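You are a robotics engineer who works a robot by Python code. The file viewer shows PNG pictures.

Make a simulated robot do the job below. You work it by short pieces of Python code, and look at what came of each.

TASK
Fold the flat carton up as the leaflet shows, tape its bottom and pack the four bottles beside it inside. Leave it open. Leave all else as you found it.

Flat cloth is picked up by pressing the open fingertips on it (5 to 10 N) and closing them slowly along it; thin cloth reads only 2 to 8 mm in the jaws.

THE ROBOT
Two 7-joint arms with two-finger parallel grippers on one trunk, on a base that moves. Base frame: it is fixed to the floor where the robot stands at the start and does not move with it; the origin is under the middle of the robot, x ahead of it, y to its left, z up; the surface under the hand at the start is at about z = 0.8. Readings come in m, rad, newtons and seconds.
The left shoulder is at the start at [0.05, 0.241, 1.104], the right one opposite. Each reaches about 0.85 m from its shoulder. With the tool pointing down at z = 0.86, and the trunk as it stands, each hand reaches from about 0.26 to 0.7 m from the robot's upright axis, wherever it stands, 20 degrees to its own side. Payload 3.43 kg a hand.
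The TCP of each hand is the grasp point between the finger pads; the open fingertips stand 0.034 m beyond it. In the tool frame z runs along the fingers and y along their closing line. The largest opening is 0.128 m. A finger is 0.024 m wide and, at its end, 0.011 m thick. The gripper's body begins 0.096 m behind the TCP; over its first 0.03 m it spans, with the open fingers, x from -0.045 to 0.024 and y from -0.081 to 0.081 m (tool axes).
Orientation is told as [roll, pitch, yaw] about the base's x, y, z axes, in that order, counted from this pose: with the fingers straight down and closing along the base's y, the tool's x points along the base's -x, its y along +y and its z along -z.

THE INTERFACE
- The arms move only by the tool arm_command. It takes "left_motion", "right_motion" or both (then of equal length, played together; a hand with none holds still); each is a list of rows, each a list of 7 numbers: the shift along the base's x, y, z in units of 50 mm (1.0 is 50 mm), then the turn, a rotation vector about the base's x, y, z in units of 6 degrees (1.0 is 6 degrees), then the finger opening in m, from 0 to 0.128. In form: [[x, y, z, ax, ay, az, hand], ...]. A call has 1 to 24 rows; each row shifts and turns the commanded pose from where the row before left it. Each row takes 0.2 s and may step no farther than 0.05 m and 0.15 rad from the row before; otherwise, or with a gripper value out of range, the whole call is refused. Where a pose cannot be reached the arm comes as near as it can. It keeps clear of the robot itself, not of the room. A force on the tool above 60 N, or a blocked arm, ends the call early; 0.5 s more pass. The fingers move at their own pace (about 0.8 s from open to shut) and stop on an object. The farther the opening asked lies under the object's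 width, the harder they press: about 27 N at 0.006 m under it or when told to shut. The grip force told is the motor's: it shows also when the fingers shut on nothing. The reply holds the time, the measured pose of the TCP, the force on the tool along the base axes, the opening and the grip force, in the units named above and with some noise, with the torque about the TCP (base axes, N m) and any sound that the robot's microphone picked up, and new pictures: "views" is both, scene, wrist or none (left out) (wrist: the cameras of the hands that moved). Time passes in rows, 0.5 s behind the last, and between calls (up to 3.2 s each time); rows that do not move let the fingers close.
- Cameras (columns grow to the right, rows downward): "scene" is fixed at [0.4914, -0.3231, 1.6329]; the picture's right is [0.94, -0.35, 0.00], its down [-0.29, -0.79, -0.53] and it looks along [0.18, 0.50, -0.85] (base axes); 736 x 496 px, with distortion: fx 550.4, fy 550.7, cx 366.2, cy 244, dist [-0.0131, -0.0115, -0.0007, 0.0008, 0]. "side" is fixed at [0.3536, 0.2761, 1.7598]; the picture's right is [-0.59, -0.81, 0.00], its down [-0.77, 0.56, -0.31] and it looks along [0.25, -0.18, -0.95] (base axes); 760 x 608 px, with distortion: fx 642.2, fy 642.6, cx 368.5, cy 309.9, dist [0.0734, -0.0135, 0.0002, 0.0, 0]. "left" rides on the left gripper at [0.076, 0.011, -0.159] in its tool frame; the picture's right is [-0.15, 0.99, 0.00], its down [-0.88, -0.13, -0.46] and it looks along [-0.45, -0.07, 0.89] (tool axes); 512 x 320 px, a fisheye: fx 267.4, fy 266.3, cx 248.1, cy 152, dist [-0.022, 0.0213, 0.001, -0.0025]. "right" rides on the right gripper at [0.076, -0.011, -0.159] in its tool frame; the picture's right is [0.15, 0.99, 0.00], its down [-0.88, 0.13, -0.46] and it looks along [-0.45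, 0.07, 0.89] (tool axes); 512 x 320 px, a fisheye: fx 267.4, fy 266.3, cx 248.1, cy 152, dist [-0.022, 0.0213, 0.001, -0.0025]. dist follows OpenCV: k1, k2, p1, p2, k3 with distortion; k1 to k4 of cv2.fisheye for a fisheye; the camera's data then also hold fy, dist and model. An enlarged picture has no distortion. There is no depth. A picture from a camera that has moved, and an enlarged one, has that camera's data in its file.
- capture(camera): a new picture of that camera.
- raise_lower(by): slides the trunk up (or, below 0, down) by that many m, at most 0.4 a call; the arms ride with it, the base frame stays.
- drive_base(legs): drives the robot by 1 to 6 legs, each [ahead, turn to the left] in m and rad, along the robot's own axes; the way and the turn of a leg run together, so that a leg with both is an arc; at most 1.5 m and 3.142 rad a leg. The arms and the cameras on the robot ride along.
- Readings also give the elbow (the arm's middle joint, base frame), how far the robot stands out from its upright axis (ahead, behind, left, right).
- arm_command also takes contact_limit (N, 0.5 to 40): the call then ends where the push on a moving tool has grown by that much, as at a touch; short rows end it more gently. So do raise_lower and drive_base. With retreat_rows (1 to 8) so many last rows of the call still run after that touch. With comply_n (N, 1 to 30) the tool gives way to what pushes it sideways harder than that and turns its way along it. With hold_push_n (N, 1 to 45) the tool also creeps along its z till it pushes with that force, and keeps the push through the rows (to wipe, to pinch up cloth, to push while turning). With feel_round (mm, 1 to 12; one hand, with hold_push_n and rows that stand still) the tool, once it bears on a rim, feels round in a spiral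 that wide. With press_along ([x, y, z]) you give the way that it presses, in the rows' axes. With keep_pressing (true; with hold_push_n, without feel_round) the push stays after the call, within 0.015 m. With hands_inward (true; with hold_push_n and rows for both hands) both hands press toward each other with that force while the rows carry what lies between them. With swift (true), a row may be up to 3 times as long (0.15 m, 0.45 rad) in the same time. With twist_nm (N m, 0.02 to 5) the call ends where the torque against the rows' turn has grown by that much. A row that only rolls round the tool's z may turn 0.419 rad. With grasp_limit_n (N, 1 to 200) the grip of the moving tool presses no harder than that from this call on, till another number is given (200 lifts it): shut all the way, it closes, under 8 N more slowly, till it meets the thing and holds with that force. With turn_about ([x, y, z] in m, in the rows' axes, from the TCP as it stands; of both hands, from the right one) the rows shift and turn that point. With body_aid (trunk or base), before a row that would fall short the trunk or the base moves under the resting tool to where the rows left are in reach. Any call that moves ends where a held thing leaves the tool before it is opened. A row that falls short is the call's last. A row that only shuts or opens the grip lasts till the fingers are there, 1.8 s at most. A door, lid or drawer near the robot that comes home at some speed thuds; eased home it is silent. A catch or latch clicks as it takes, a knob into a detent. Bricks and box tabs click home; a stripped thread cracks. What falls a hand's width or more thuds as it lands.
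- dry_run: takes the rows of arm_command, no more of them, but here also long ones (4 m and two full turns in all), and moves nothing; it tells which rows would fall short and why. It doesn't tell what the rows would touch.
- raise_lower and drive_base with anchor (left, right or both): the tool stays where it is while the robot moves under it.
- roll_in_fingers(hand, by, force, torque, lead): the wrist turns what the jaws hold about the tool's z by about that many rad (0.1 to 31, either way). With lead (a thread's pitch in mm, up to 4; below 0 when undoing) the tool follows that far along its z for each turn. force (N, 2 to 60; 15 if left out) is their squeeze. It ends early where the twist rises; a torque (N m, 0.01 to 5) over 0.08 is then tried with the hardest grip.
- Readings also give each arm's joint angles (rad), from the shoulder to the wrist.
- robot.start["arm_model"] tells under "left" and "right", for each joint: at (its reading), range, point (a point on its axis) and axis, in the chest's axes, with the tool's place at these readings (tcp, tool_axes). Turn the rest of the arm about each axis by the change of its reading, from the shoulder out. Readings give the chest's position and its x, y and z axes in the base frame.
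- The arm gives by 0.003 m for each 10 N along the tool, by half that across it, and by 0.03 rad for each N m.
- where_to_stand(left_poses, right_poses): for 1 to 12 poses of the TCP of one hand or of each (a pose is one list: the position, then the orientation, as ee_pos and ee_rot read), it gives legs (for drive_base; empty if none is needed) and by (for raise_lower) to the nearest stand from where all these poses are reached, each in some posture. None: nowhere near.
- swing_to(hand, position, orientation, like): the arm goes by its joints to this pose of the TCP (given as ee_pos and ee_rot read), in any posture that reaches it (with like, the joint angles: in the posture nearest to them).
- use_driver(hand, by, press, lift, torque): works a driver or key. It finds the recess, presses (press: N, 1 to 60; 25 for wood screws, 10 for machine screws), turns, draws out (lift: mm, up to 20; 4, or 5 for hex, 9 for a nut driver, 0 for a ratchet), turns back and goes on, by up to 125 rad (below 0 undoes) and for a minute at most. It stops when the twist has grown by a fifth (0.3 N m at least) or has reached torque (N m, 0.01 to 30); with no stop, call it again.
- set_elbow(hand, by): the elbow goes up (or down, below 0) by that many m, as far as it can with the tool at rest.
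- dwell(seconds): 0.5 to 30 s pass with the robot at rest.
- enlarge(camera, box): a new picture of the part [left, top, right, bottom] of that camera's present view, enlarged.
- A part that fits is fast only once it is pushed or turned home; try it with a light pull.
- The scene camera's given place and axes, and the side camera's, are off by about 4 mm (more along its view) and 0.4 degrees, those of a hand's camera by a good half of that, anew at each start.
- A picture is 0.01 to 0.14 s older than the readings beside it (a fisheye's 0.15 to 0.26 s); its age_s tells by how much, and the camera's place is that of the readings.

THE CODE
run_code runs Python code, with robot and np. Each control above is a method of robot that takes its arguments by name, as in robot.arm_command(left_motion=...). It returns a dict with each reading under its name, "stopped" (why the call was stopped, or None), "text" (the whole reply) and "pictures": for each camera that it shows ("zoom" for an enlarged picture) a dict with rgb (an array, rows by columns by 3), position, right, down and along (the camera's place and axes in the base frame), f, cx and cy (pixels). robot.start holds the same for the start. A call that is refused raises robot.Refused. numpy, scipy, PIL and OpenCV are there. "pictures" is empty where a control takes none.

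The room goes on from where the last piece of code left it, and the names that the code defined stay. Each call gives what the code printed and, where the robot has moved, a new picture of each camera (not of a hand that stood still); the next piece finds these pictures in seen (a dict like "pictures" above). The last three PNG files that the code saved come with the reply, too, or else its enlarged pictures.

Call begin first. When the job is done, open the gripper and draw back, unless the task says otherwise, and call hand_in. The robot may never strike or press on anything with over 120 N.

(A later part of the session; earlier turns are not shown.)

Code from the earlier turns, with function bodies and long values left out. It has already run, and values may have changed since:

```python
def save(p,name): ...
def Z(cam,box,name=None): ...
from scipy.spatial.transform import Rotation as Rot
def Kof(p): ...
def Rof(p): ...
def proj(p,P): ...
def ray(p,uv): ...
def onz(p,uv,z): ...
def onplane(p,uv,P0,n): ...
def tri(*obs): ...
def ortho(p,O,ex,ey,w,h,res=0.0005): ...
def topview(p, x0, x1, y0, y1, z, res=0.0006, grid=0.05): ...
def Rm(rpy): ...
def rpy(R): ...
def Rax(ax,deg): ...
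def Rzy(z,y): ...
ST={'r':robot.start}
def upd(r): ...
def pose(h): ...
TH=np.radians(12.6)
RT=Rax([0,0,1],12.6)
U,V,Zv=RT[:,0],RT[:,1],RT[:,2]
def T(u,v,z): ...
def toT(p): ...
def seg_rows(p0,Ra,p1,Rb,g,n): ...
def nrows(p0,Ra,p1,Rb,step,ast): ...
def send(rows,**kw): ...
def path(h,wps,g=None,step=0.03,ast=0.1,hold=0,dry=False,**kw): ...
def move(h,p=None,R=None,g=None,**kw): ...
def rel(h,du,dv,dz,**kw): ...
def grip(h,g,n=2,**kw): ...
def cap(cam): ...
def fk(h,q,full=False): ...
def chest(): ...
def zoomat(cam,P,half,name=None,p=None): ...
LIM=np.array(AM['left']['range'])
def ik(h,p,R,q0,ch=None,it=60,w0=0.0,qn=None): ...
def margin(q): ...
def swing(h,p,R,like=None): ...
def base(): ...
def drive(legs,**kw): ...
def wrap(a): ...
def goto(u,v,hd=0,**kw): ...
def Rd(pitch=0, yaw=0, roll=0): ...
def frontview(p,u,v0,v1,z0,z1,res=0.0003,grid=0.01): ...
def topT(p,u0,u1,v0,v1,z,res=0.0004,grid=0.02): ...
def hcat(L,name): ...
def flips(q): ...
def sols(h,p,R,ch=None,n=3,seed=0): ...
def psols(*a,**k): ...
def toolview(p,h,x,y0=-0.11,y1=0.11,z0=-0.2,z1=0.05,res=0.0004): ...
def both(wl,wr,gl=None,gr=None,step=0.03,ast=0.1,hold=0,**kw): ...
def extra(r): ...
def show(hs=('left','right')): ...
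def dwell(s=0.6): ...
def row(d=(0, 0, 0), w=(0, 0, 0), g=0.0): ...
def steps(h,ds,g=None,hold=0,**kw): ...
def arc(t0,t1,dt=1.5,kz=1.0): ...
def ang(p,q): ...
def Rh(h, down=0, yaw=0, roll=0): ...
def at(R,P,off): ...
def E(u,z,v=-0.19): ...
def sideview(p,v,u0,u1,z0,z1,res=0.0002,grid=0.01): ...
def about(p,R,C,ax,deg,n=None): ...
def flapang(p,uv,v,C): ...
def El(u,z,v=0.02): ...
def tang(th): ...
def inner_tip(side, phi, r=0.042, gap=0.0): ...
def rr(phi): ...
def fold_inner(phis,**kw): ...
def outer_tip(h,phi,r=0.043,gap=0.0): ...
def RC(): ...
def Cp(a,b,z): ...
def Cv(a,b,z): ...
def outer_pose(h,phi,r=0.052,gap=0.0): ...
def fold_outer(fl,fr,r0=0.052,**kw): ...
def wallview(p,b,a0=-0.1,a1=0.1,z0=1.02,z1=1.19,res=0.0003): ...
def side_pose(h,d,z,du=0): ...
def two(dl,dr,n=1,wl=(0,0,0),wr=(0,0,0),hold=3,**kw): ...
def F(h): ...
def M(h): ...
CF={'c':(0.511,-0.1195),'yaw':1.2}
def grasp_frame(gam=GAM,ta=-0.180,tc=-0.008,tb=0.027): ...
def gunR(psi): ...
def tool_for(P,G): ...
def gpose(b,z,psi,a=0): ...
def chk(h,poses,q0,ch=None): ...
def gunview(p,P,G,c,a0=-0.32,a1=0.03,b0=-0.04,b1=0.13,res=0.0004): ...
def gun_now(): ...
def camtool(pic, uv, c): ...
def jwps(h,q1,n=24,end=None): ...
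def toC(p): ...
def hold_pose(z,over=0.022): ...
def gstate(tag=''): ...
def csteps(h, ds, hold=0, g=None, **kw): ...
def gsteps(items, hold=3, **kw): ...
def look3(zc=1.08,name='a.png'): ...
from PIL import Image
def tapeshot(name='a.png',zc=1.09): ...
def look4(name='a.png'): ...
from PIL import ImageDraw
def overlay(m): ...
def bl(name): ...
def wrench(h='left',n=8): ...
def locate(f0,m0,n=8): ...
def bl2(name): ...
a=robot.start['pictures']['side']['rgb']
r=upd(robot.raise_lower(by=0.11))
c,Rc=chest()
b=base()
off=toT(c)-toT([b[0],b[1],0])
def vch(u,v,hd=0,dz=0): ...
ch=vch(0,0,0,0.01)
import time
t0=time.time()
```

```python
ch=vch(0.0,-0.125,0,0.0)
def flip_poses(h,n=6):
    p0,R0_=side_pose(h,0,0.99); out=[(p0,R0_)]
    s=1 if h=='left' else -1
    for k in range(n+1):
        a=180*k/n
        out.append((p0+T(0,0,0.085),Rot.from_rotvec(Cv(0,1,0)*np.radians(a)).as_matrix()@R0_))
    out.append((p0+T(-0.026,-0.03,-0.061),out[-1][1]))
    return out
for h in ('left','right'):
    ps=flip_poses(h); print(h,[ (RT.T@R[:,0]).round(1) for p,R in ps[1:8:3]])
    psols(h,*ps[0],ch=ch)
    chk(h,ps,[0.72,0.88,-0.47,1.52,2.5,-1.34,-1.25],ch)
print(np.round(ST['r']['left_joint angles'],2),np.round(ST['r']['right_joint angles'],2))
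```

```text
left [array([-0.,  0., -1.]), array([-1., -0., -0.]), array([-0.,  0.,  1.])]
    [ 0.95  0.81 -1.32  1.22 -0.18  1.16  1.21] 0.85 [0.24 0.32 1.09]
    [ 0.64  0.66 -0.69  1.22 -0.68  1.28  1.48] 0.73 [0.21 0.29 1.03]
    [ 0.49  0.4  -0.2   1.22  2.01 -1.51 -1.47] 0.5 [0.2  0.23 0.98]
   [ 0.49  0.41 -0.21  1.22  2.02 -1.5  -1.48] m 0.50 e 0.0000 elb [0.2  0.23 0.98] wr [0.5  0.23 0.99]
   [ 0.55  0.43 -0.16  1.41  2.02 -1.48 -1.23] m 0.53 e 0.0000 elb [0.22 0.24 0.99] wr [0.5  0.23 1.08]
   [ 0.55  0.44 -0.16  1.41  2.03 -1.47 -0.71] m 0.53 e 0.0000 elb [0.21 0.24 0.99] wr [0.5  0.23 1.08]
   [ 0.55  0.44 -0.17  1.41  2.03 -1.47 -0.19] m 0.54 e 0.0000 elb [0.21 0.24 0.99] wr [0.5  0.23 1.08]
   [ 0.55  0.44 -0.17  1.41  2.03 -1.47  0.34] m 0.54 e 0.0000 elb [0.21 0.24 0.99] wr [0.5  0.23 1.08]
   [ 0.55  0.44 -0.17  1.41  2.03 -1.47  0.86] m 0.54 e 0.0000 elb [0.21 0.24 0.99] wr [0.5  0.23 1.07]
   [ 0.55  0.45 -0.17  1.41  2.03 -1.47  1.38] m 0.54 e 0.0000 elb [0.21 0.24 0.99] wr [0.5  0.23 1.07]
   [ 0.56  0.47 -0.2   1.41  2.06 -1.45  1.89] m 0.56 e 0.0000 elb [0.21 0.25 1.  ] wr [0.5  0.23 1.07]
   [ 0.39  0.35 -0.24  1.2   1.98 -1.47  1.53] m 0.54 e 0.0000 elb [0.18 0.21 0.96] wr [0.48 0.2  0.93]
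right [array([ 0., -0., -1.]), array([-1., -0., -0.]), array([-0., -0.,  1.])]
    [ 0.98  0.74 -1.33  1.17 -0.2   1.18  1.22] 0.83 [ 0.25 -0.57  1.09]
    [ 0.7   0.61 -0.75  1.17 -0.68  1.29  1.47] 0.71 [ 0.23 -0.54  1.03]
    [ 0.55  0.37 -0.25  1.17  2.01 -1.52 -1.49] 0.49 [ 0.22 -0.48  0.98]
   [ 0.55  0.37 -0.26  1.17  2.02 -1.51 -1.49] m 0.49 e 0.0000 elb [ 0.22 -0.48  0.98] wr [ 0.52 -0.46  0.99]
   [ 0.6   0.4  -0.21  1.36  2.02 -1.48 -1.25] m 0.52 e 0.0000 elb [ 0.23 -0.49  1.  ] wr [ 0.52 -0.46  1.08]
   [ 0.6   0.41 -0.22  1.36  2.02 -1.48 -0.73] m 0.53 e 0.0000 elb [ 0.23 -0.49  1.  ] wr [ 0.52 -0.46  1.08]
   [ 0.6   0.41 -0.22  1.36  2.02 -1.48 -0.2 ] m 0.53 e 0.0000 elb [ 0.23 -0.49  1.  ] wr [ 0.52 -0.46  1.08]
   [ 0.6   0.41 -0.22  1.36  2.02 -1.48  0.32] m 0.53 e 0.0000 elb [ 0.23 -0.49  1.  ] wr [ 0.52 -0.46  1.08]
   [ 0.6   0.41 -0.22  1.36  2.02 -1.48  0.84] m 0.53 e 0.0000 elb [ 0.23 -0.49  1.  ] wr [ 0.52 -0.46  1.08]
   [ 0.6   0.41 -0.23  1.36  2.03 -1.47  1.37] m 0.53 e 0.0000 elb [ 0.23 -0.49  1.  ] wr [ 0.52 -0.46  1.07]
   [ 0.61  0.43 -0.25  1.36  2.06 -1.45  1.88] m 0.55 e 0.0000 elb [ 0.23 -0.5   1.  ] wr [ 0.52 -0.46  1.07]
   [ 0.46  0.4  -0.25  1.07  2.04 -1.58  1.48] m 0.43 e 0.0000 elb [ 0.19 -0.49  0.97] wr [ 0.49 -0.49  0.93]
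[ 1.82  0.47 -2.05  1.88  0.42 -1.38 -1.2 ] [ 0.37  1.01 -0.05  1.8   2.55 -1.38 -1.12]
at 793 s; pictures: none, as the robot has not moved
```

```python
b=base(); bT=toT([b[0],b[1],0]); hd=np.degrees(b[2]-TH)
pl=T(bT[0]+0.44,bT[1]+0.19,1.08); Rl=Rd(90,-90+hd)
s=sols('left',pl,Rl); print(s)
ql=[x[0] for x in s if x[0][4]>1][0]
swing('left',pl,Rl,like=ql); print(np.round(ST['r']['left_joint angles'],2),toT(pose('left')[0])-bT)
move('right',T(bT[0]+0.44,bT[1]-0.19,1.08),Rd(90,90+hd),g=0.07,hold=1); grip('left',0.07)
print(np.round(ST['r']['right_joint angles'],2),toT(pose('right')[0])-bT)
goto(-0.35,-0.125,0)
```

```text
[(array([ 0.98,  1.2 , -1.26,  1.59, -0.12,  1.2 ,  1.32]), 0.81, array([-0.28, -0.35,  1.15])), (array([ 0.49,  1.02, -0.53,  1.59, -0.49,  1.28,  1.6 ]), 0.73, array([-0.3 , -0.37,  1.08])), (array([ 0.33,  0.61,  0.02,  1.59,  2.18, -1.57, -1.21]), 0.43, array([-0.29, -0.45,  0.99]))]
code135:5: UserWarning: Gimbal lock detected. Setting third angle to zero since it is not possible to uniquely determine all angles.
  swing('left',pl,Rl,like=ql); print(np.round(ST['r']['left_joint angles'],2),toT(pose('left')[0])-bT)
[ 0.63  1.12 -0.78  1.59  2.81 -1.23 -1.66] [0.4397 0.19   1.0799]
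[ 0.37  0.8  -0.23  1.61  2.38 -1.39 -1.34] [ 0.4389 -0.192   1.0814]
base T [-0.3427 -0.1209] head -0.5 None
at 810 s; pictures: scene, right, left, side
```

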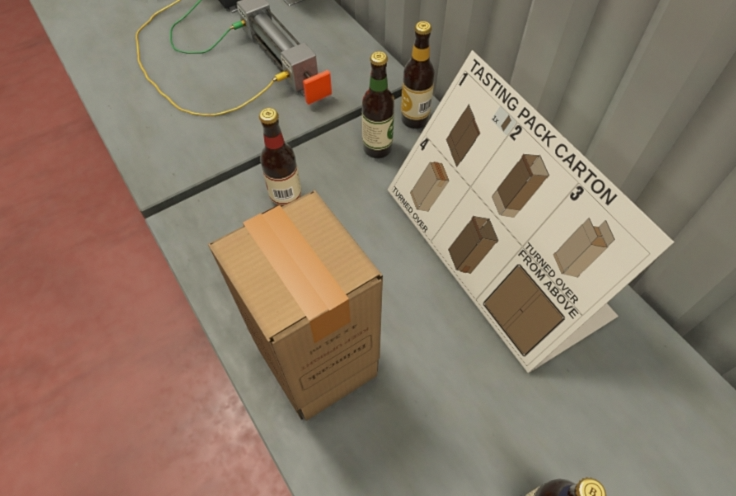

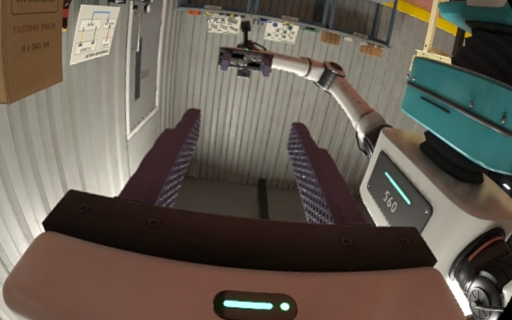

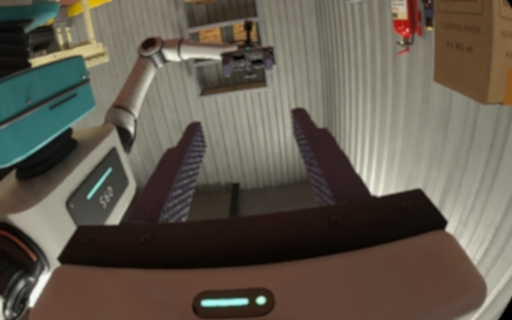

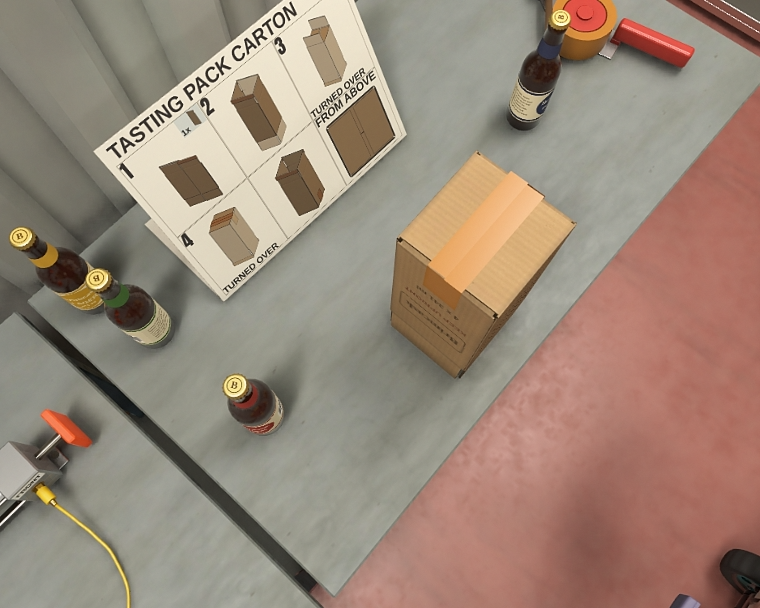

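```python
print((RT.T@pose('left')[1]).round(2)); print((RT.T@pose('right')[1]).round(2))
drive([[0,0.008],[0.343,0]])
CF['yaw']=0.3
pl,Rl=side_pose('left',0.02,0.99); pr_,Rr=side_pose('right',0.02,0.99)
a=pose('left')[0]; b_=pose('right')[0]
both([(np.array([*(pl+T(-0.07,0,0))[:2],1.03]),Rl),(pl,Rl)],[(np.array([*(pr_+T(-0.07,0,0))[:2],1.03]),Rr),(pr_,Rr)],step=0.015,hold=3)
print(toC(pose('left')[0]).round(4),toC(pose('right')[0]).round(4),F('left').round(1),F('right').round(1))
print(np.round(ST['r']['left_joint angles'],2),np.round(ST['r']['right_joint angles'],2))
```

```text
[[ 0.  1. -0.]
 [ 0. -0. -1.]
 [-1.  0. -0.]]
[[ 0. -1. -0.]
 [-0. -0.  1.]
 [-1. -0. -0.]]
base T [ 0.0013 -0.1213] head 0.3 None
[0.0005 0.1284 0.9895] [ 0.002  -0.1297  0.9882] [0.5 0.1 0.8] [ 1.  -0.3  0.1]
[ 0.65  0.63 -0.65  1.16  2.43 -1.35 -1.65] [ 0.57  0.51 -0.4   1.14  2.2  -1.47 -1.57]
at 816 s; pictures: scene, right, left, side
```

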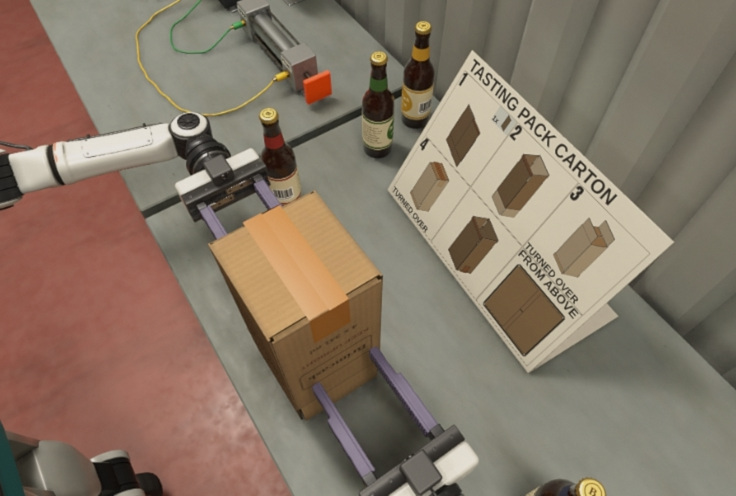

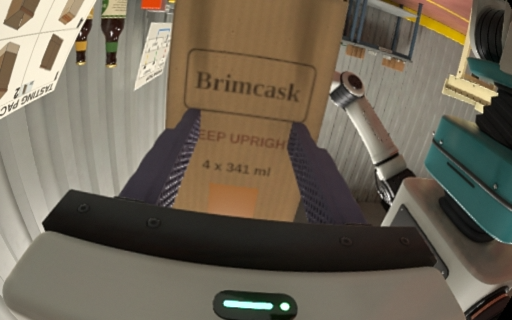

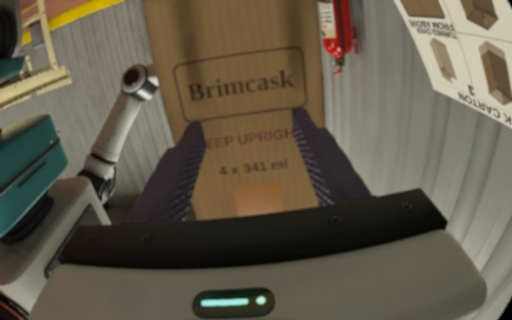

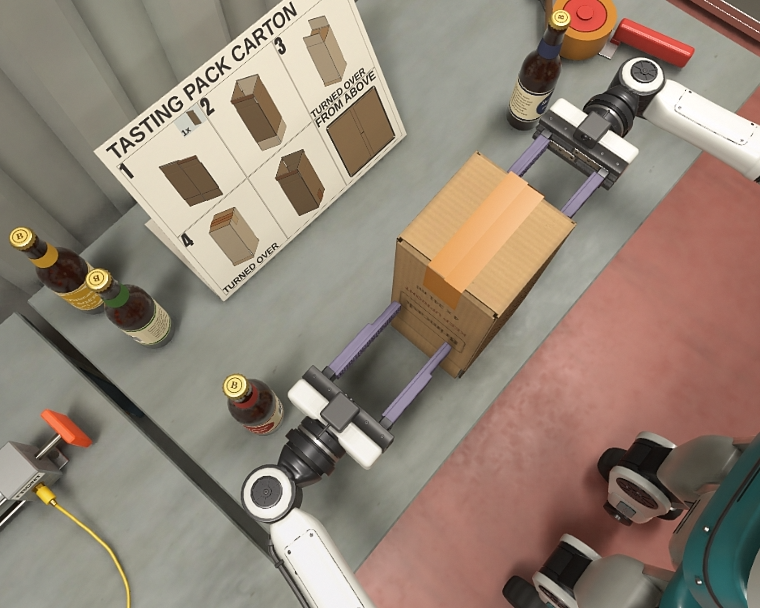

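```python
def sq(): 
    fl,fr=F('left'),F('right'); pl,pr_=toC(pose('left')[0]),toC(pose('right')[0])
    print('L',pl.round(4),fl.round(1),'R',pr_.round(4),fr.round(1),'sep %.4f'%(pl[1]-pr_[1])); return (fl[1]-fr[1])/2
two((0,-0.017,0),(-0.001,0.018,0.0012),n=5); sq()
for k in range(10):
    two((0,-0.001,0),(0,0.001,0),n=1); s=sq()
    if s>7: break
```

```text
L [0.0005 0.1119 0.9886] [ 0.8 -0.4 -0.5] R [-0.0002 -0.1125  0.9889] [-0.9 -0.6  0. ] sep 0.2244
L [0.0001 0.1115 0.989 ] [-0.5 -0.5  0.8] R [-0.0014 -0.11    0.9884] [0.8 0.7 0.3] sep 0.2216
L [0.0003 0.109  0.9897] [-0.8 -0.1  0.8] R [-0.0018 -0.1093  0.9892] [ 0.6 -0.1 -0.3] sep 0.2183
L [0.0003 0.109  0.9896] [-0.1  0.  -1. ] R [-0.0018 -0.1095  0.9891] [-0.9  0.1  0.5] sep 0.2186
L [0.0008 0.109  0.9893] [-0.   2.3 -0.4] R [-0.0017 -0.1089  0.9892] [ 0.7 -2.3  0.3] sep 0.2179
L [0.0007 0.1089 0.9893] [-1.1  4.6  0.8] R [-0.0017 -0.109   0.9892] [ 0.  -3.9  0.2] sep 0.2180
L [0.0006 0.1092 0.9892] [0.6 4.8 0.3] R [-0.0019 -0.1088  0.9893] [ 0.7 -5.5 -0.4] sep 0.2179
L [0.0009 0.109  0.9893] [-1.4  7.8  0.1] R [-0.0015 -0.1089  0.9893] [ 0.1 -7.9  0.6] sep 0.2179
at 825 s; pictures: scene, right, left, side
```

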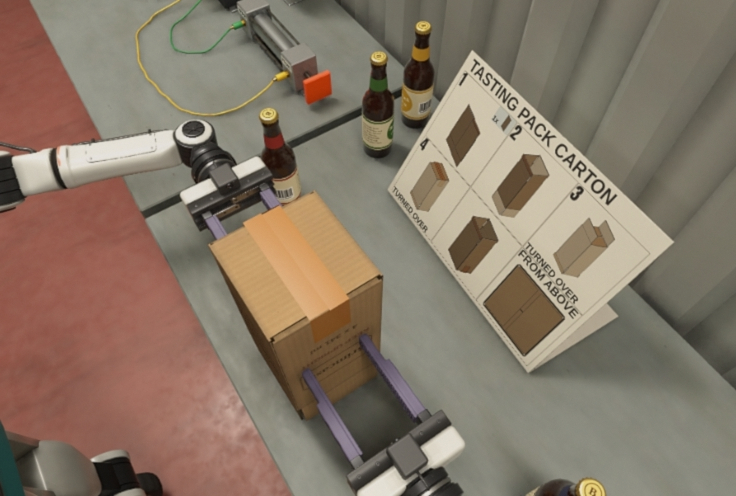

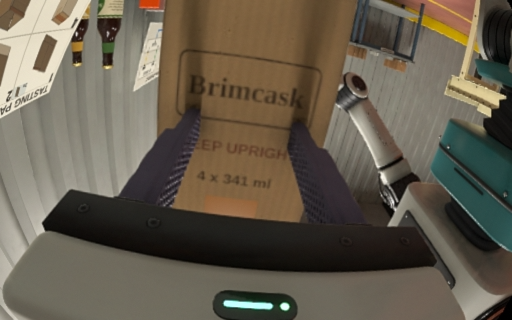

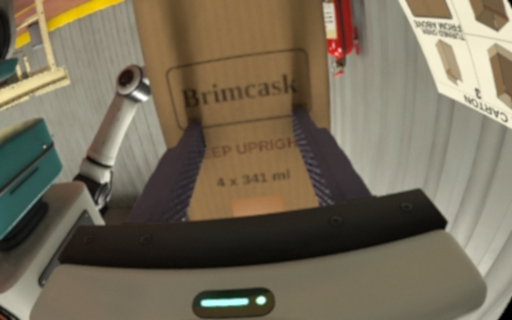

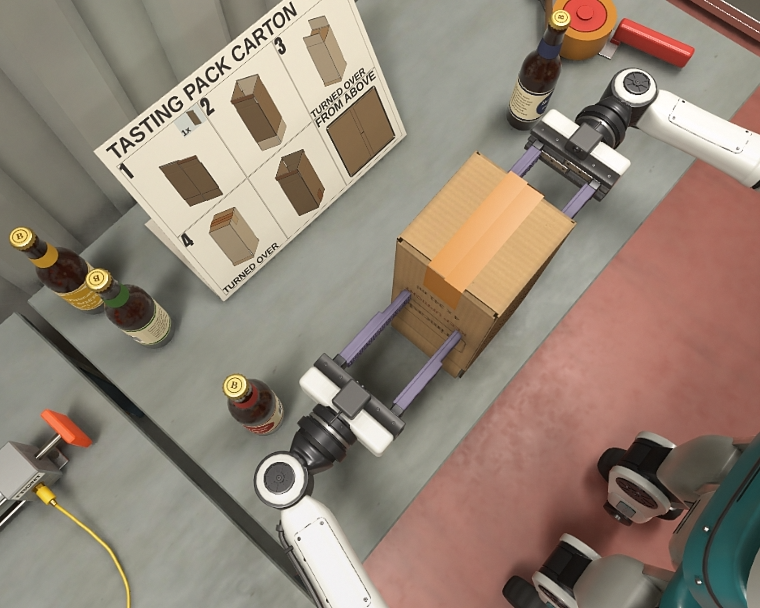

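```python
two((0,0,0.02),(0,0,0.02),n=5); sq()
two((-0.015,-0.025,0.065),(-0.015,-0.025,0.065),n=10); s=sq()
ax=toT(pose('left')[0]-pose('right')[0]); ax/=np.linalg.norm(ax); print(ax)
def keep(s):
    d=float(np.clip((8-s)*0.00035,-0.001,0.001))
    if abs(s-8)>2: two((0,-d,0),(0,d,0),n=1); return sq()
    return s
for k in range(3):
    s=keep(s); two((0,0,0),(0,0,0),n=8,wl=ax*30,wr=ax*30); s=sq()
    if s<3: break
```

```text
L [0.001  0.1081 1.0094] [-0.8  8.3 -1.3] R [ 0.0005 -0.1088  1.0086] [ 0.6 -7.9 -1.4] sep 0.2169
L [-0.0144  0.0829  1.0731] [-0.9  8.  -1. ] R [-0.0159 -0.1345  1.0745] [ 1.  -7.5 -1.1] sep 0.2174
[ 0.0015  1.     -0.0064]
L [-0.0143  0.0834  1.0733] [-0.4  8.3 -0.2] R [-0.0145 -0.1338  1.0734] [-0.3 -8.8 -0.8] sep 0.2172
L [-0.0142  0.0831  1.073 ] [ 1.6  9.4 -1.1] R [-0.0162 -0.1337  1.0741] [-1.4 -9.  -0.7] sep 0.2168
L [-0.0131  0.0832  1.073 ] [ 0.2  8.5 -1.1] R [-0.0149 -0.1332  1.0742] [-0.1 -8.8 -0.8] sep 0.2164
at 836 s; pictures: scene, right, left, side
```

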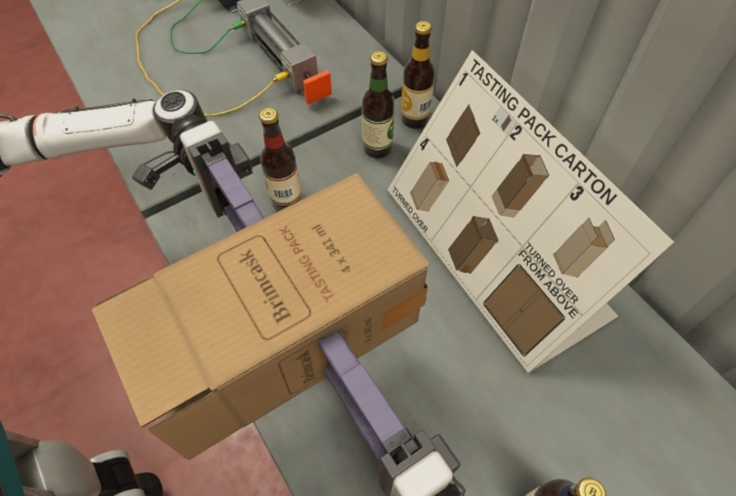

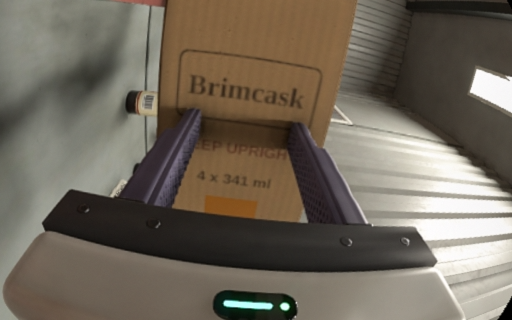

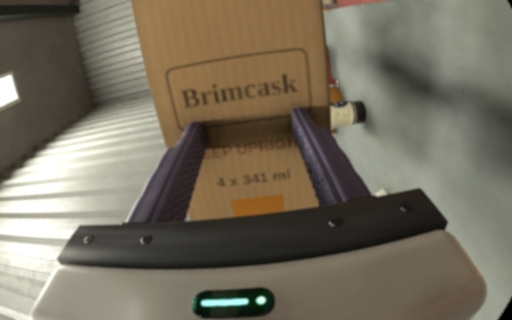

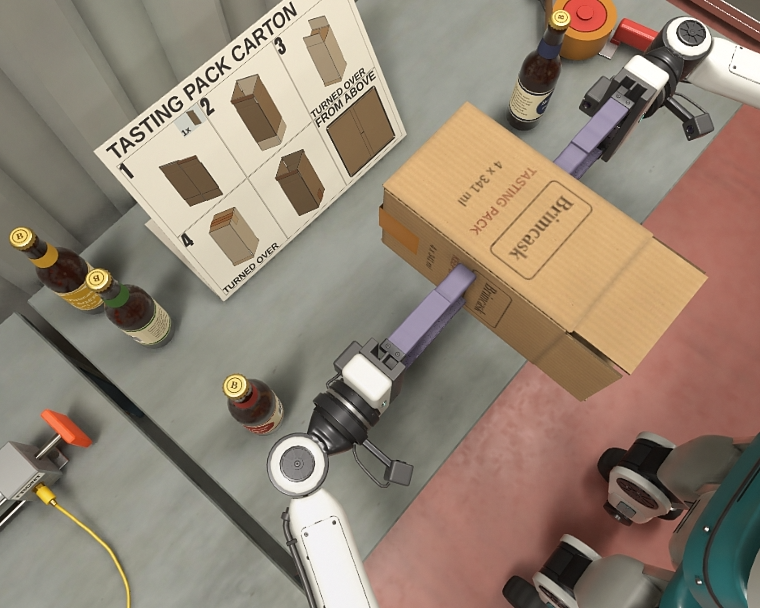

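```python
for k in range(3):
    s=keep(s); two((0,0,0),(0,0,0),n=8,wl=ax*30,wr=ax*30); s=sq()
    if s<3: break
print((RT.T@pose('left')[1]).round(3)); print(np.round(ST['r']['left_joint angles'],2),np.round(ST['r']['right_joint angles'],2))
if s>4:
    two((-0.012,0,-0.06),(-0.012,0,-0.06),n=8); s=keep(sq())
    two((0,0,-0.066),(0,0,-0.066),n=10); s=keep(sq())
```

```text
L [-0.0137  0.0846  1.0737] [ 0.3  8.2 -2.1] R [-0.0147 -0.133   1.0744] [-1.1 -8.4 -0.6] sep 0.2176
L [-0.0138  0.0844  1.0738] [ 1.2  9.3 -1.3] R [-0.0151 -0.1342  1.0734] [-0.4 -9.   0. ] sep 0.2185
L [-0.0138  0.0843  1.0725] [-0.4  8.7 -2.4] R [-0.0152 -0.1337  1.073 ] [ 0.3 -8.   1.2] sep 0.2180
[[-0.002 -1.    -0.008]
 [ 0.007  0.008 -1.   ]
 [ 1.    -0.002  0.007]]
[ 0.75  0.73 -0.77  1.46  2.51 -1.12  1.66] [ 0.72  0.82 -0.72  1.44  2.55 -1.2   1.64]
L [-0.0267  0.0843  1.0123] [ 0.   8.8 -1.3] R [-0.0272 -0.1338  1.0147] [-0.6 -8.9 -0.2] sep 0.2182
L [-0.0266  0.0833  0.9481] [ 0.6  7.  -1.7] R [-0.0289 -0.1338  0.9487] [-0.7 -8.2  0.2] sep 0.2171
at 848 s; pictures: scene, right, left, side
```

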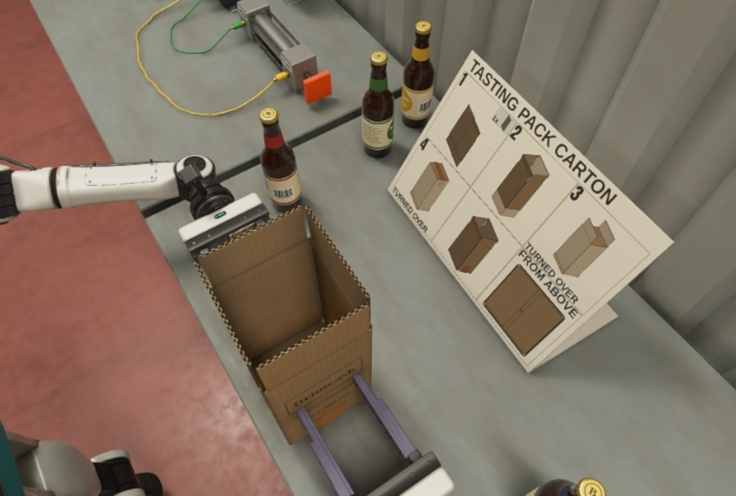

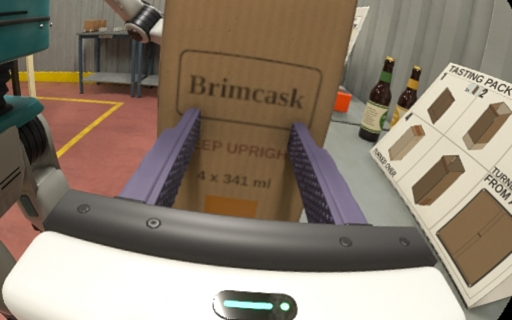

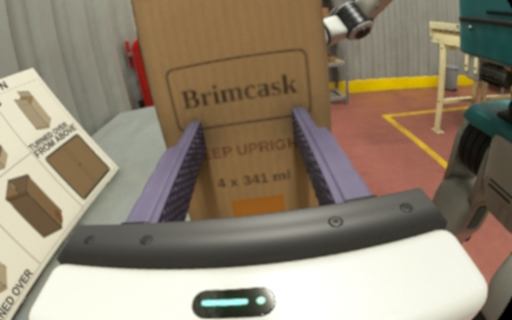

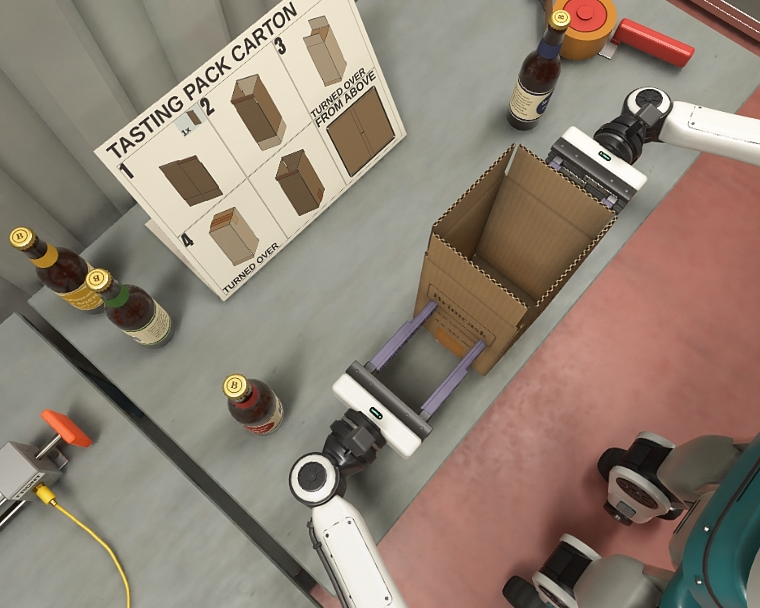

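```python
two((0,0,-0.011),(0,0,-0.011),n=4); sq()
for k in range(10):
    two((0,0,-0.0015),(0,0,-0.0015),n=1); sq()
    if F('left')[2]+F('right')[2]>1.5: break
cmid=toT((pose('left')[0]+pose('right')[0])/2); print(cmid)
two((0,0.006,0),(0,-0.006,0),n=4); sq()
two((0,0.012,0),(0,-0.012,0),n=3); sq()
```

```text
L [-0.0267  0.0832  0.9371] [ 0.2  8.6 -1.7] R [-0.0286 -0.1345  0.9369] [ 0.3 -7.9  0. ] sep 0.2177
L [-0.0259  0.0838  0.9362] [-0.8  8.4 -0.7] R [-0.0277 -0.1331  0.9368] [ 0.4 -7.3  1.2] sep 0.2169
L [-0.0255  0.0842  0.9326] [-0.3  8.8 -0.7] R [-0.0273 -0.133   0.9347] [-0.7 -7.5 -0.6] sep 0.2172
L [-0.0276  0.0838  0.9324] [-0.1  8.4 -1.7] R [-0.0285 -0.1347  0.9336] [ 0.5 -7.6  0.1] sep 0.2185
L [-0.0256  0.0836  0.9293] [-0.   8.5 -1.3] R [-0.0279 -0.1332  0.9307] [ 0.5 -8.7 -0.4] sep 0.2168
L [-0.0264  0.0841  0.9285] [-0.7  7.2 -1.8] R [-0.0281 -0.1332  0.9305] [ 0.5 -8.1  1. ] sep 0.2173
L [-0.0264  0.0843  0.9271] [-1.2  8.  -0.4] R [-0.0277 -0.1341  0.9286] [ 0.1 -8.2  1.1] sep 0.2183
L [-0.0266  0.0843  0.9267] [-1.3  6.7  0.9] R [-0.0278 -0.134   0.9283] [-1.  -7.7  2.7] sep 0.2183
[ 0.4839 -0.1445  0.9275]
L [-0.0268  0.0851  0.9275] [-0.6 -0.3  0.2] R [-0.0294 -0.1365  0.9265] [-0.3 -0.5  0. ] sep 0.2216
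L [-0.0256  0.0977  0.9276] [-0.3  0.1  0.3] R [-0.0288 -0.1472  0.9262] [0.1 0.5 0.6] sep 0.2450
at 859 s; pictures: scene, right, left, side
```

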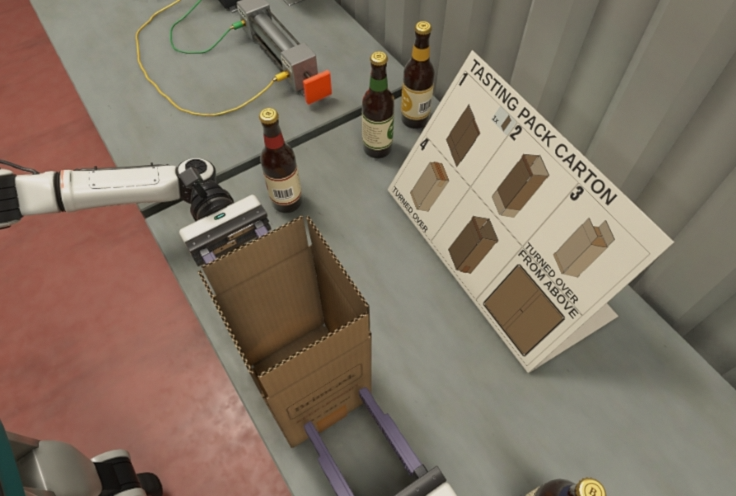

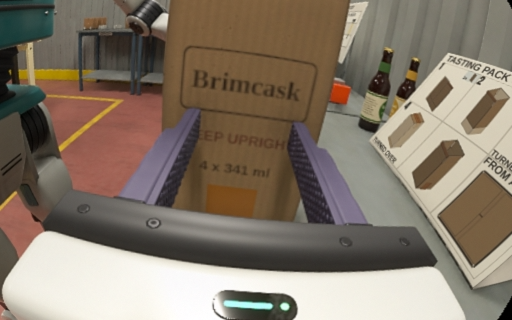

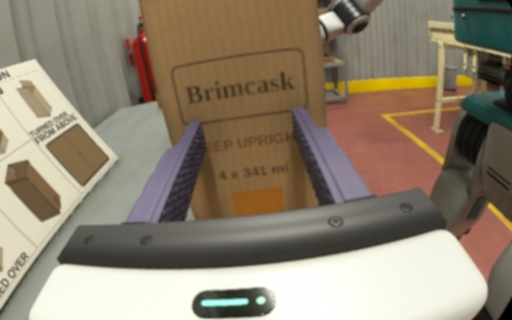

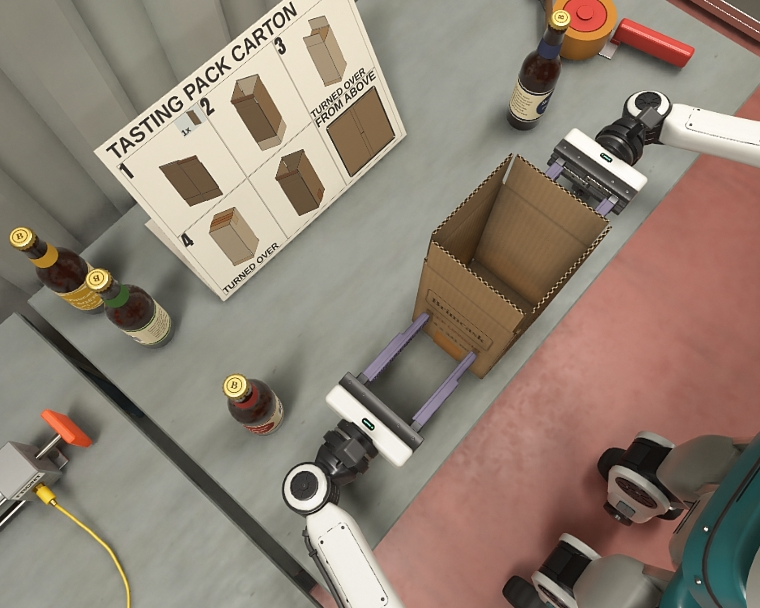

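```python
two((-0.03,0.03,0.0),(-0.03,-0.03,0.0),n=4,hold=0); two((-0.03,0.02,0.15),(-0.03,-0.02,0.15),n=8,hold=1)
drive([[-0.35,0]])
CF['c']=(0.484,-0.1445); CF['yaw']=0.3
ms=zoomat('side',Cp(0,0,1.12),125); mc=zoomat('scene',Cp(0,0,1.12),115)
hcat([topT(ms,0.39,0.58,-0.24,-0.05,1.116,res=0.0003),topT(mc,0.39,0.58,-0.24,-0.05,1.116,res=0.0003)],'t29.png')
```

```text
base T [-0.3513 -0.1212] head 0.2 None
at 865 s; pictures: scene, right, left, side, t29.png
```

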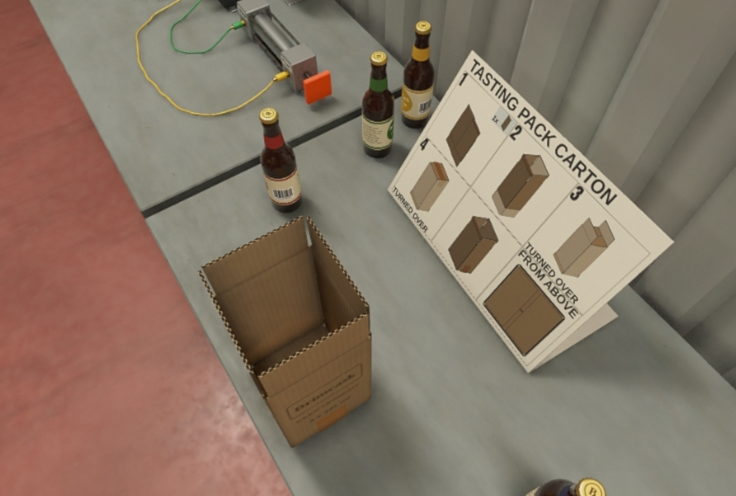

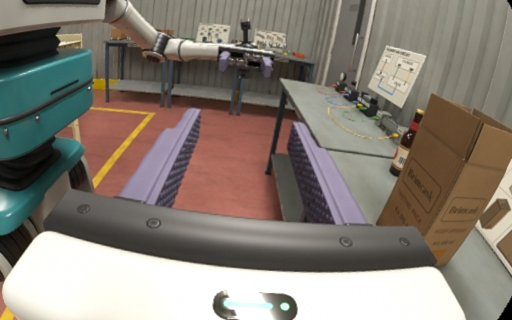

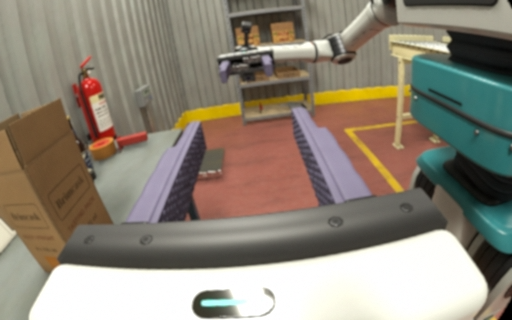

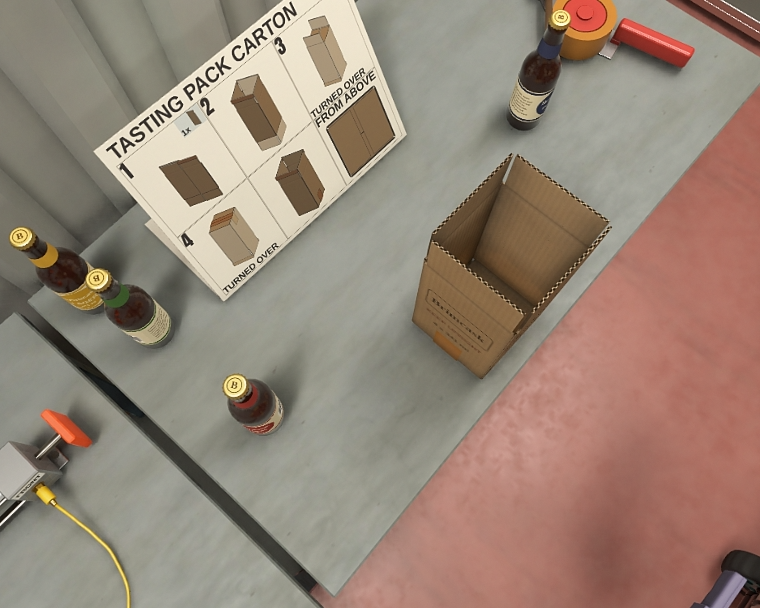

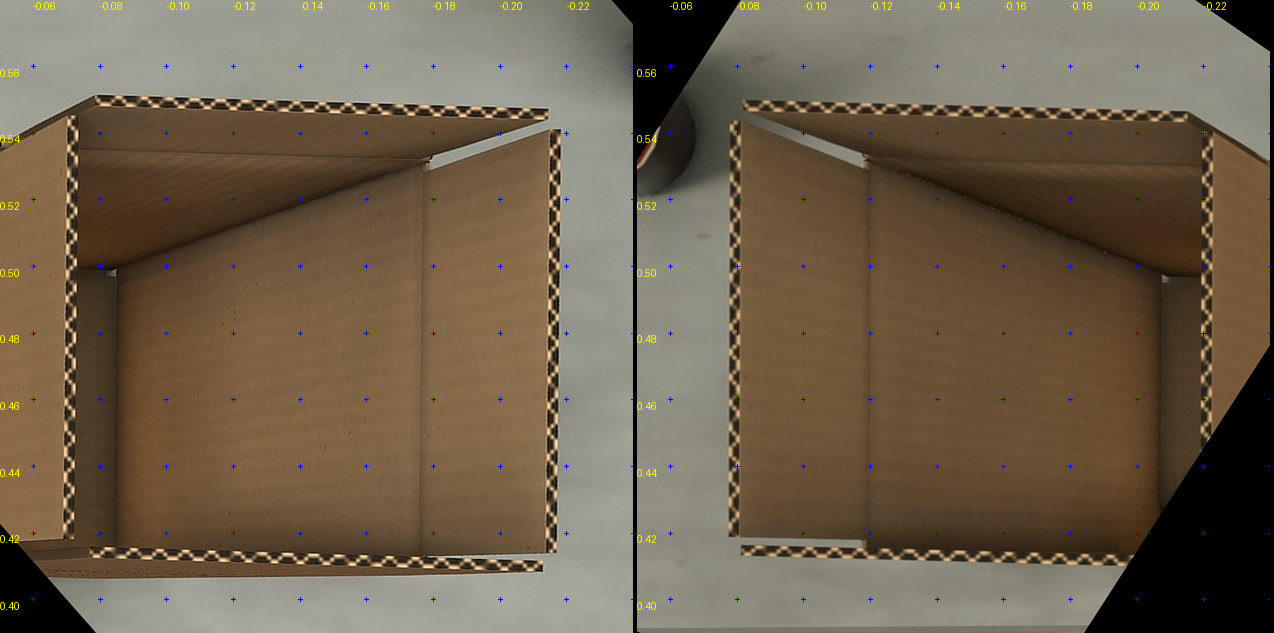

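```python
BT={'red':(0.620,0.182),'green':(0.838,0.20),'yellow':(0.946,0.223),'blue':(0.654,-0.480)}
def profview(m,u,v,z0=0.93,z1=1.045,w=0.04,res=0.00025):
    c=T(u,v,0); d=c-np.array(m['position']); d[2]=0; d/=np.linalg.norm(d); rt=np.cross(d,Zv)
    im=Image.fromarray(ortho(m,T(u,v,z1)-rt*w,rt,-Zv,2*w,z1-z0,res)); dr=ImageDraw.Draw(im)
    for z in np.arange(np.ceil(z0*100)/100,z1,0.01):
        dr.text((0,(z1-z)/res),'%.2f'%z,fill=(255,255,0))
        for a in np.arange(-w,w,0.01): x,y=(a+w)/res,(z1-z)/res; dr.line([x-2,y,x+2,y],fill=(0,255,255)); dr.line([x,y-2,x,y+2],fill=(0,255,255))
    return im
ims=[]
for cam,n in (('scene','red'),('scene','green'),('scene','yellow'),('side','blue'),('right','red')):
    m=zoomat(cam,T(*BT[n],0.99),45); ims.append(profview(m,*BT[n]))
hcat(ims,'t30.png')
```

```text
at 865 s; pictures: t30.png
```

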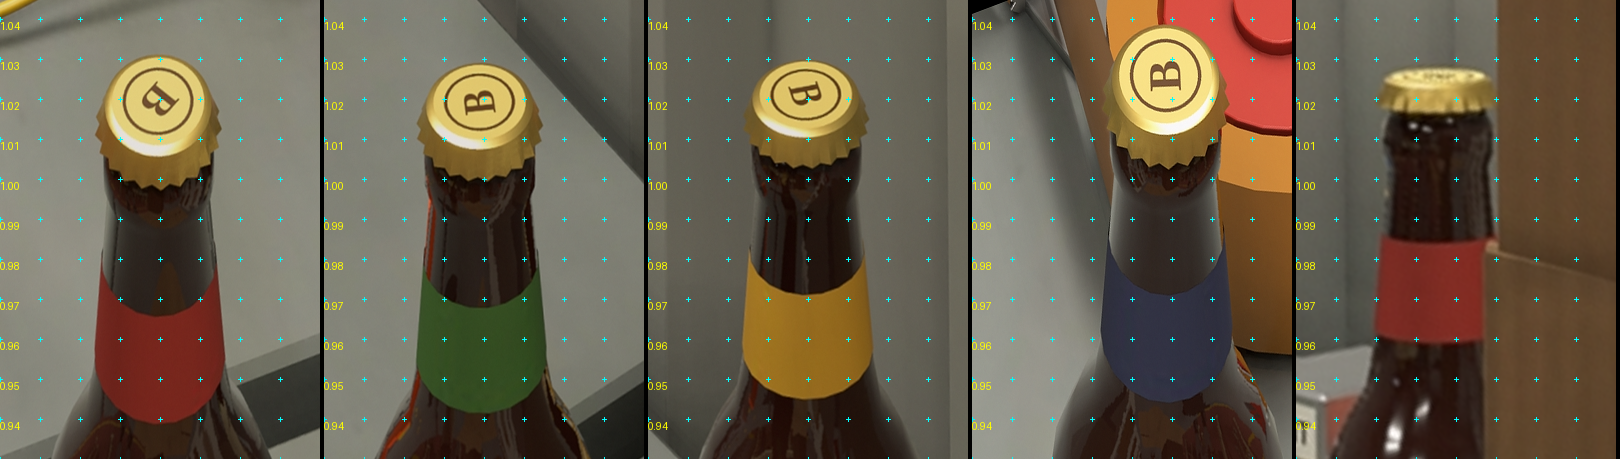

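```python
ch=vch(0,0,0,0.007)
def scan(h,u,v,R,seeds,zs=(1.37,1.28,1.19,1.1,1.02),ch=ch):
    out=[]
    for q in seeds:
        q=np.array(q,float); ms=[]; qs=[]
        for z in zs:
            q,e=ik(h,T(u,v,z),R,q,ch,it=40,w0=0.4); ms.append(margin(q) if e<1e-3 else -1); qs.append(q.round(2))
        out.append((round(min(ms),2),qs[0],qs[-1]))
    return max(out,key=lambda o:o[0])
seeds0=[[0.07,2.19,0.74,1.69,2.14,-1.68,0.51],[2.49,0.43,-1.59,1.47,-1.22,1.75,-2.07],[2.49,0.43,-1.59,1.47,1.92,-1.75,1.07],[1.9,1.2,-1.2,1.6,2.2,-1.5,1.0],[1.9,1.2,-1.2,1.6,-0.9,1.5,-2.1]]
for tilt in (22,30):
  for u in (0.40,0.465):
    for v,yaw in ((0.0,0),(0.12,0),(0.25,0),(0.38,0)):
        print(tilt,u,v,yaw,*scan('left',u,v,Rd(tilt,yaw,0),seeds0))
```

```text
22 0.4 0.0 0 0.23 [ 2.52  0.17 -1.58  1.34 -1.04  1.77 -1.92] [ 1.89  0.23 -1.82  2.04 -1.75  1.36 -1.3 ]
22 0.4 0.12 0 0.18 [ 2.53  0.51 -1.59  1.57 -1.06  1.82 -2.02] [ 1.82  0.68 -1.78  2.3  -1.85  1.42 -1.49]
22 0.4 0.25 0 0.13 [-0.26  2.37  1.05  1.64  2.2  -1.71  0.75] [-0.62  2.2   0.53  2.39  1.38 -0.95  1.33]
22 0.4 0.38 0 0.26 [-0.05  2.23  0.7   1.53  2.16 -1.74  0.38] [ 0.11  1.78 -0.19  2.25  1.43 -1.08  0.72]
22 0.465 0.0 0 0.24 [ 2.44  0.09 -1.64  1.11 -1.12  1.76 -2.1 ] [ 1.83  0.24 -1.81  1.83 -1.77  1.35 -1.52]
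22 0.465 0.12 0 0.22 [ 2.46  0.43 -1.65  1.36 -1.15  1.79 -2.18] [ 1.77  0.65 -1.76  2.07 -1.85  1.38 -1.69]
22 0.465 0.25 0 0.14 [ 2.46  0.73 -1.66  1.44 -1.22  1.87 -2.4 ] [ 1.64  1.09 -1.62  2.15 -1.87  1.38 -2.05]
22 0.465 0.38 0 0.26 [-0.32  2.3   0.87  1.32  2.09 -1.71  0.32] [-0.48  1.99  0.29  2.03  1.57 -0.91  0.7 ]
30 0.4 0.0 0 0.29 [ 2.53  0.21 -1.54  1.48 -1.15  1.72 -1.83] [ 1.93  0.19 -1.88  2.13 -1.89  1.38 -1.14]
30 0.4 0.12 0 0.12 [ 2.53  0.56 -1.54  1.71 -1.17  1.77 -1.95] [ 1.82  0.67 -1.83  2.4  -2.04  1.45 -1.36]
30 0.4 0.25 0 0.02 [ 2.51  0.9  -1.52  1.78  1.91 -1.88  0.94] [ 1.43  1.26 -1.45  2.49  1.04 -1.43  1.26]
30 0.4 0.38 0 0.17 [ 0.06  2.15  0.67  1.67  2.09 -1.63  0.43] [ 0.49  1.8  -0.62  2.35  1.26 -0.95  0.81]
30 0.465 0.0 0 0.32 [ 2.45  0.15 -1.6   1.28 -1.24  1.69 -1.99] [ 1.85  0.23 -1.85  1.93 -1.93  1.35 -1.37]
30 0.465 0.12 0 0.28 [ 2.45  0.5  -1.6   1.52 -1.26  1.72 -2.1 ] [ 1.76  0.67 -1.79  2.18 -2.04  1.38 -1.56]
30 0.465 0.25 0 0.21 [ 2.44  0.81 -1.59  1.59 -1.32  1.8  -2.33] [ 1.57  1.14 -1.59  2.26 -2.06  1.33 -1.97]
30 0.465 0.38 0 0.35 [-0.23  2.21  0.84  1.48  2.02 -1.59  0.38] [-0.35  1.89  0.16  2.13  1.33 -0.85  0.82]
at 865 s; pictures: none, as the robot has not moved
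```

```python
p,R,pts,axs=fk('left',[1.57,0,0,0.05,0,0,0],True); print(pts.round(3),p.round(3),np.linalg.norm(p-pts[1]))
TILT=24; RB=Rd(TILT,0,180); S_=0.017
def tcp_for(u,v,zb,R=RB,s=S_): return T(u,v,zb+0.2225)-s*R[:,2]
ch=vch(0.05,-0.146,0,0.007)
ps=[(tcp_for(0.624,0.182,z),RB) for z in (0.87,0.801,0.87)]+[(tcp_for(0.56,0.12,0.98),RB),(tcp_for(0.51,0.03,1.10),RB),(tcp_for(0.50,-0.03,1.135),RB),(tcp_for(0.516,-0.111,1.135),RB),(tcp_for(0.516,-0.181,1.135),RB),(tcp_for(0.451,-0.181,1.135),RB),(tcp_for(0.451,-0.111,1.135),RB),(tcp_for(0.451,-0.111,1.0),RB),(tcp_for(0.451,-0.111,0.808),RB)]
psols('left',*ps[0],ch=ch); psols('left',*ps[6],ch=ch)
for q in ([1.5,1.0,-1.5,1.6,1.2,-1.3,-2.0],[1.5,1.0,-1.5,1.6,-1.9,1.3,1.1]):
    print(); chk('left',ps,q,ch)
```

```text
[[ 0.05   0.177  0.   ]
 [ 0.05   0.241  0.   ]
 [ 0.143  0.241 -0.   ]
 [ 0.36   0.241  0.02 ]
 [ 0.457  0.241  0.004]
 [ 0.661  0.241  0.014]
 [ 0.716  0.241  0.017]] [0.896 0.241 0.026] 0.8467530126373589
    [ 1.79  1.02 -1.57  1.66 -1.69  1.41  0.65] 0.6 [0.27 0.34 1.27]
    [ 1.76  1.02 -1.53  1.66  1.44 -1.43 -2.5 ] 0.51 [0.28 0.34 1.26]
    [-0.78  2.26  0.76  1.66  1.79 -1.04 -2.51] 0.3 [0.26 0.32 1.37]
    [-0.71  2.32  0.65  1.66 -1.28  0.98  0.61] 0.25 [0.26 0.31 1.38]

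   [ 1.75  1.02 -1.51  1.66  1.43 -1.43 -2.5 ] m 0.50 e 0.0001 elb [0.28 0.34 1.26] wr [0.52 0.18 1.32]
   [ 1.59  1.05 -1.52  1.71  1.33 -1.31 -2.46] m 0.54 e 0.0001 elb [0.27 0.35 1.23] wr [0.52 0.18 1.25]
   [ 1.75  1.02 -1.52  1.66  1.43 -1.43 -2.5 ] m 0.50 e 0.0001 elb [0.28 0.34 1.26] wr [0.52 0.18 1.32]
   [ 2.09  0.95 -1.57  1.79  1.64 -1.64 -2.3 ] m 0.37 e 0.0001 elb [0.27 0.33 1.33] wr [0.46 0.12 1.43]
   [ 2.38  0.66 -1.57  1.62  1.9  -1.8  -2.15] m 0.21 e 0.0001 elb [0.28 0.26 1.42] wr [0.41 0.03 1.55]
   [ 2.44  0.46 -1.55  1.46  1.95 -1.83 -2.09] m 0.18 e 0.0001 elb [0.29 0.21 1.45] wr [ 0.4  -0.03  1.59]
   [ 2.41  0.22 -1.54  1.26  1.93 -1.8  -2.05] m 0.20 e 0.0001 elb [0.31 0.14 1.46] wr [ 0.41 -0.11  1.59]
   [ 2.4  -0.   -1.52  1.05  1.91 -1.81 -2.04] m 0.20 e 0.0001 elb [0.31 0.07 1.46] wr [ 0.41 -0.18  1.59]
   [ 2.47  0.07 -1.47  1.28  2.   -1.82 -1.85] m 0.19 e 0.0001 elb [0.29 0.09 1.47] wr [ 0.35 -0.18  1.59]
   [ 2.48  0.28 -1.49  1.46  2.02 -1.83 -1.88] m 0.18 e 0.0001 elb [0.29 0.16 1.47] wr [ 0.35 -0.11  1.59]
   [ 2.28  0.38 -1.54  1.89  1.87 -1.61 -1.62] m 0.39 e 0.0000 elb [0.32 0.19 1.42] wr [ 0.35 -0.11  1.45]
   [ 1.92  0.36 -1.77  2.17  1.39 -1.43 -1.31] m 0.35 e 0.0000 elb [0.38 0.18 1.33] wr [ 0.35 -0.11  1.26]

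   [ 1.77  1.02 -1.54  1.66 -1.7   1.42  0.65] m 0.58 e 0.0000 elb [0.27 0.34 1.27] wr [0.52 0.18 1.32]
   [ 1.6   1.05 -1.53  1.71 -1.81  1.3   0.68] m 0.70 e 0.0000 elb [0.27 0.35 1.24] wr [0.52 0.18 1.25]
   [ 1.77  1.02 -1.55  1.66 -1.7   1.42  0.65] m 0.59 e 0.0000 elb [0.27 0.34 1.27] wr [0.52 0.18 1.32]
   [ 2.13  0.95 -1.63  1.79 -1.48  1.61  0.84] m 0.40 e 0.0000 elb [0.27 0.33 1.33] wr [0.46 0.12 1.43]
   [ 2.45  0.66 -1.66  1.62 -1.2   1.75  0.98] m 0.26 e 0.0001 elb [0.27 0.26 1.43] wr [0.41 0.03 1.55]
   [ 2.51  0.46 -1.66  1.46 -1.12  1.77  1.02] m 0.24 e 0.0001 elb [0.27 0.21 1.46] wr [ 0.4  -0.03  1.59]
   [ 2.48  0.21 -1.66  1.26 -1.12  1.73  1.06] m 0.27 e 0.0001 elb [0.29 0.14 1.47] wr [ 0.41 -0.11  1.59]
   [ 2.47 -0.   -1.65  1.05 -1.11  1.74  1.07] m 0.27 e 0.0001 elb [0.29 0.07 1.47] wr [ 0.41 -0.18  1.59]
   [ 2.55  0.07 -1.59  1.28 -1.04  1.75  1.25] m 0.26 e 0.0001 elb [0.27 0.09 1.49] wr [ 0.35 -0.18  1.59]
   [ 2.55  0.29 -1.59  1.46 -1.04  1.76  1.22] m 0.25 e 0.0001 elb [0.27 0.16 1.48] wr [ 0.35 -0.11  1.59]
   [ 2.35  0.38 -1.61  1.89 -1.23  1.55  1.5 ] m 0.45 e 0.0000 elb [0.31 0.19 1.44] wr [ 0.35 -0.11  1.45]
   [ 1.95  0.35 -1.8   2.17 -1.74  1.39  1.84] m 0.35 e 0.0001 elb [0.38 0.18 1.34] wr [ 0.35 -0.11  1.26]
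at 865 s; pictures: none, as the robot has not moved
```

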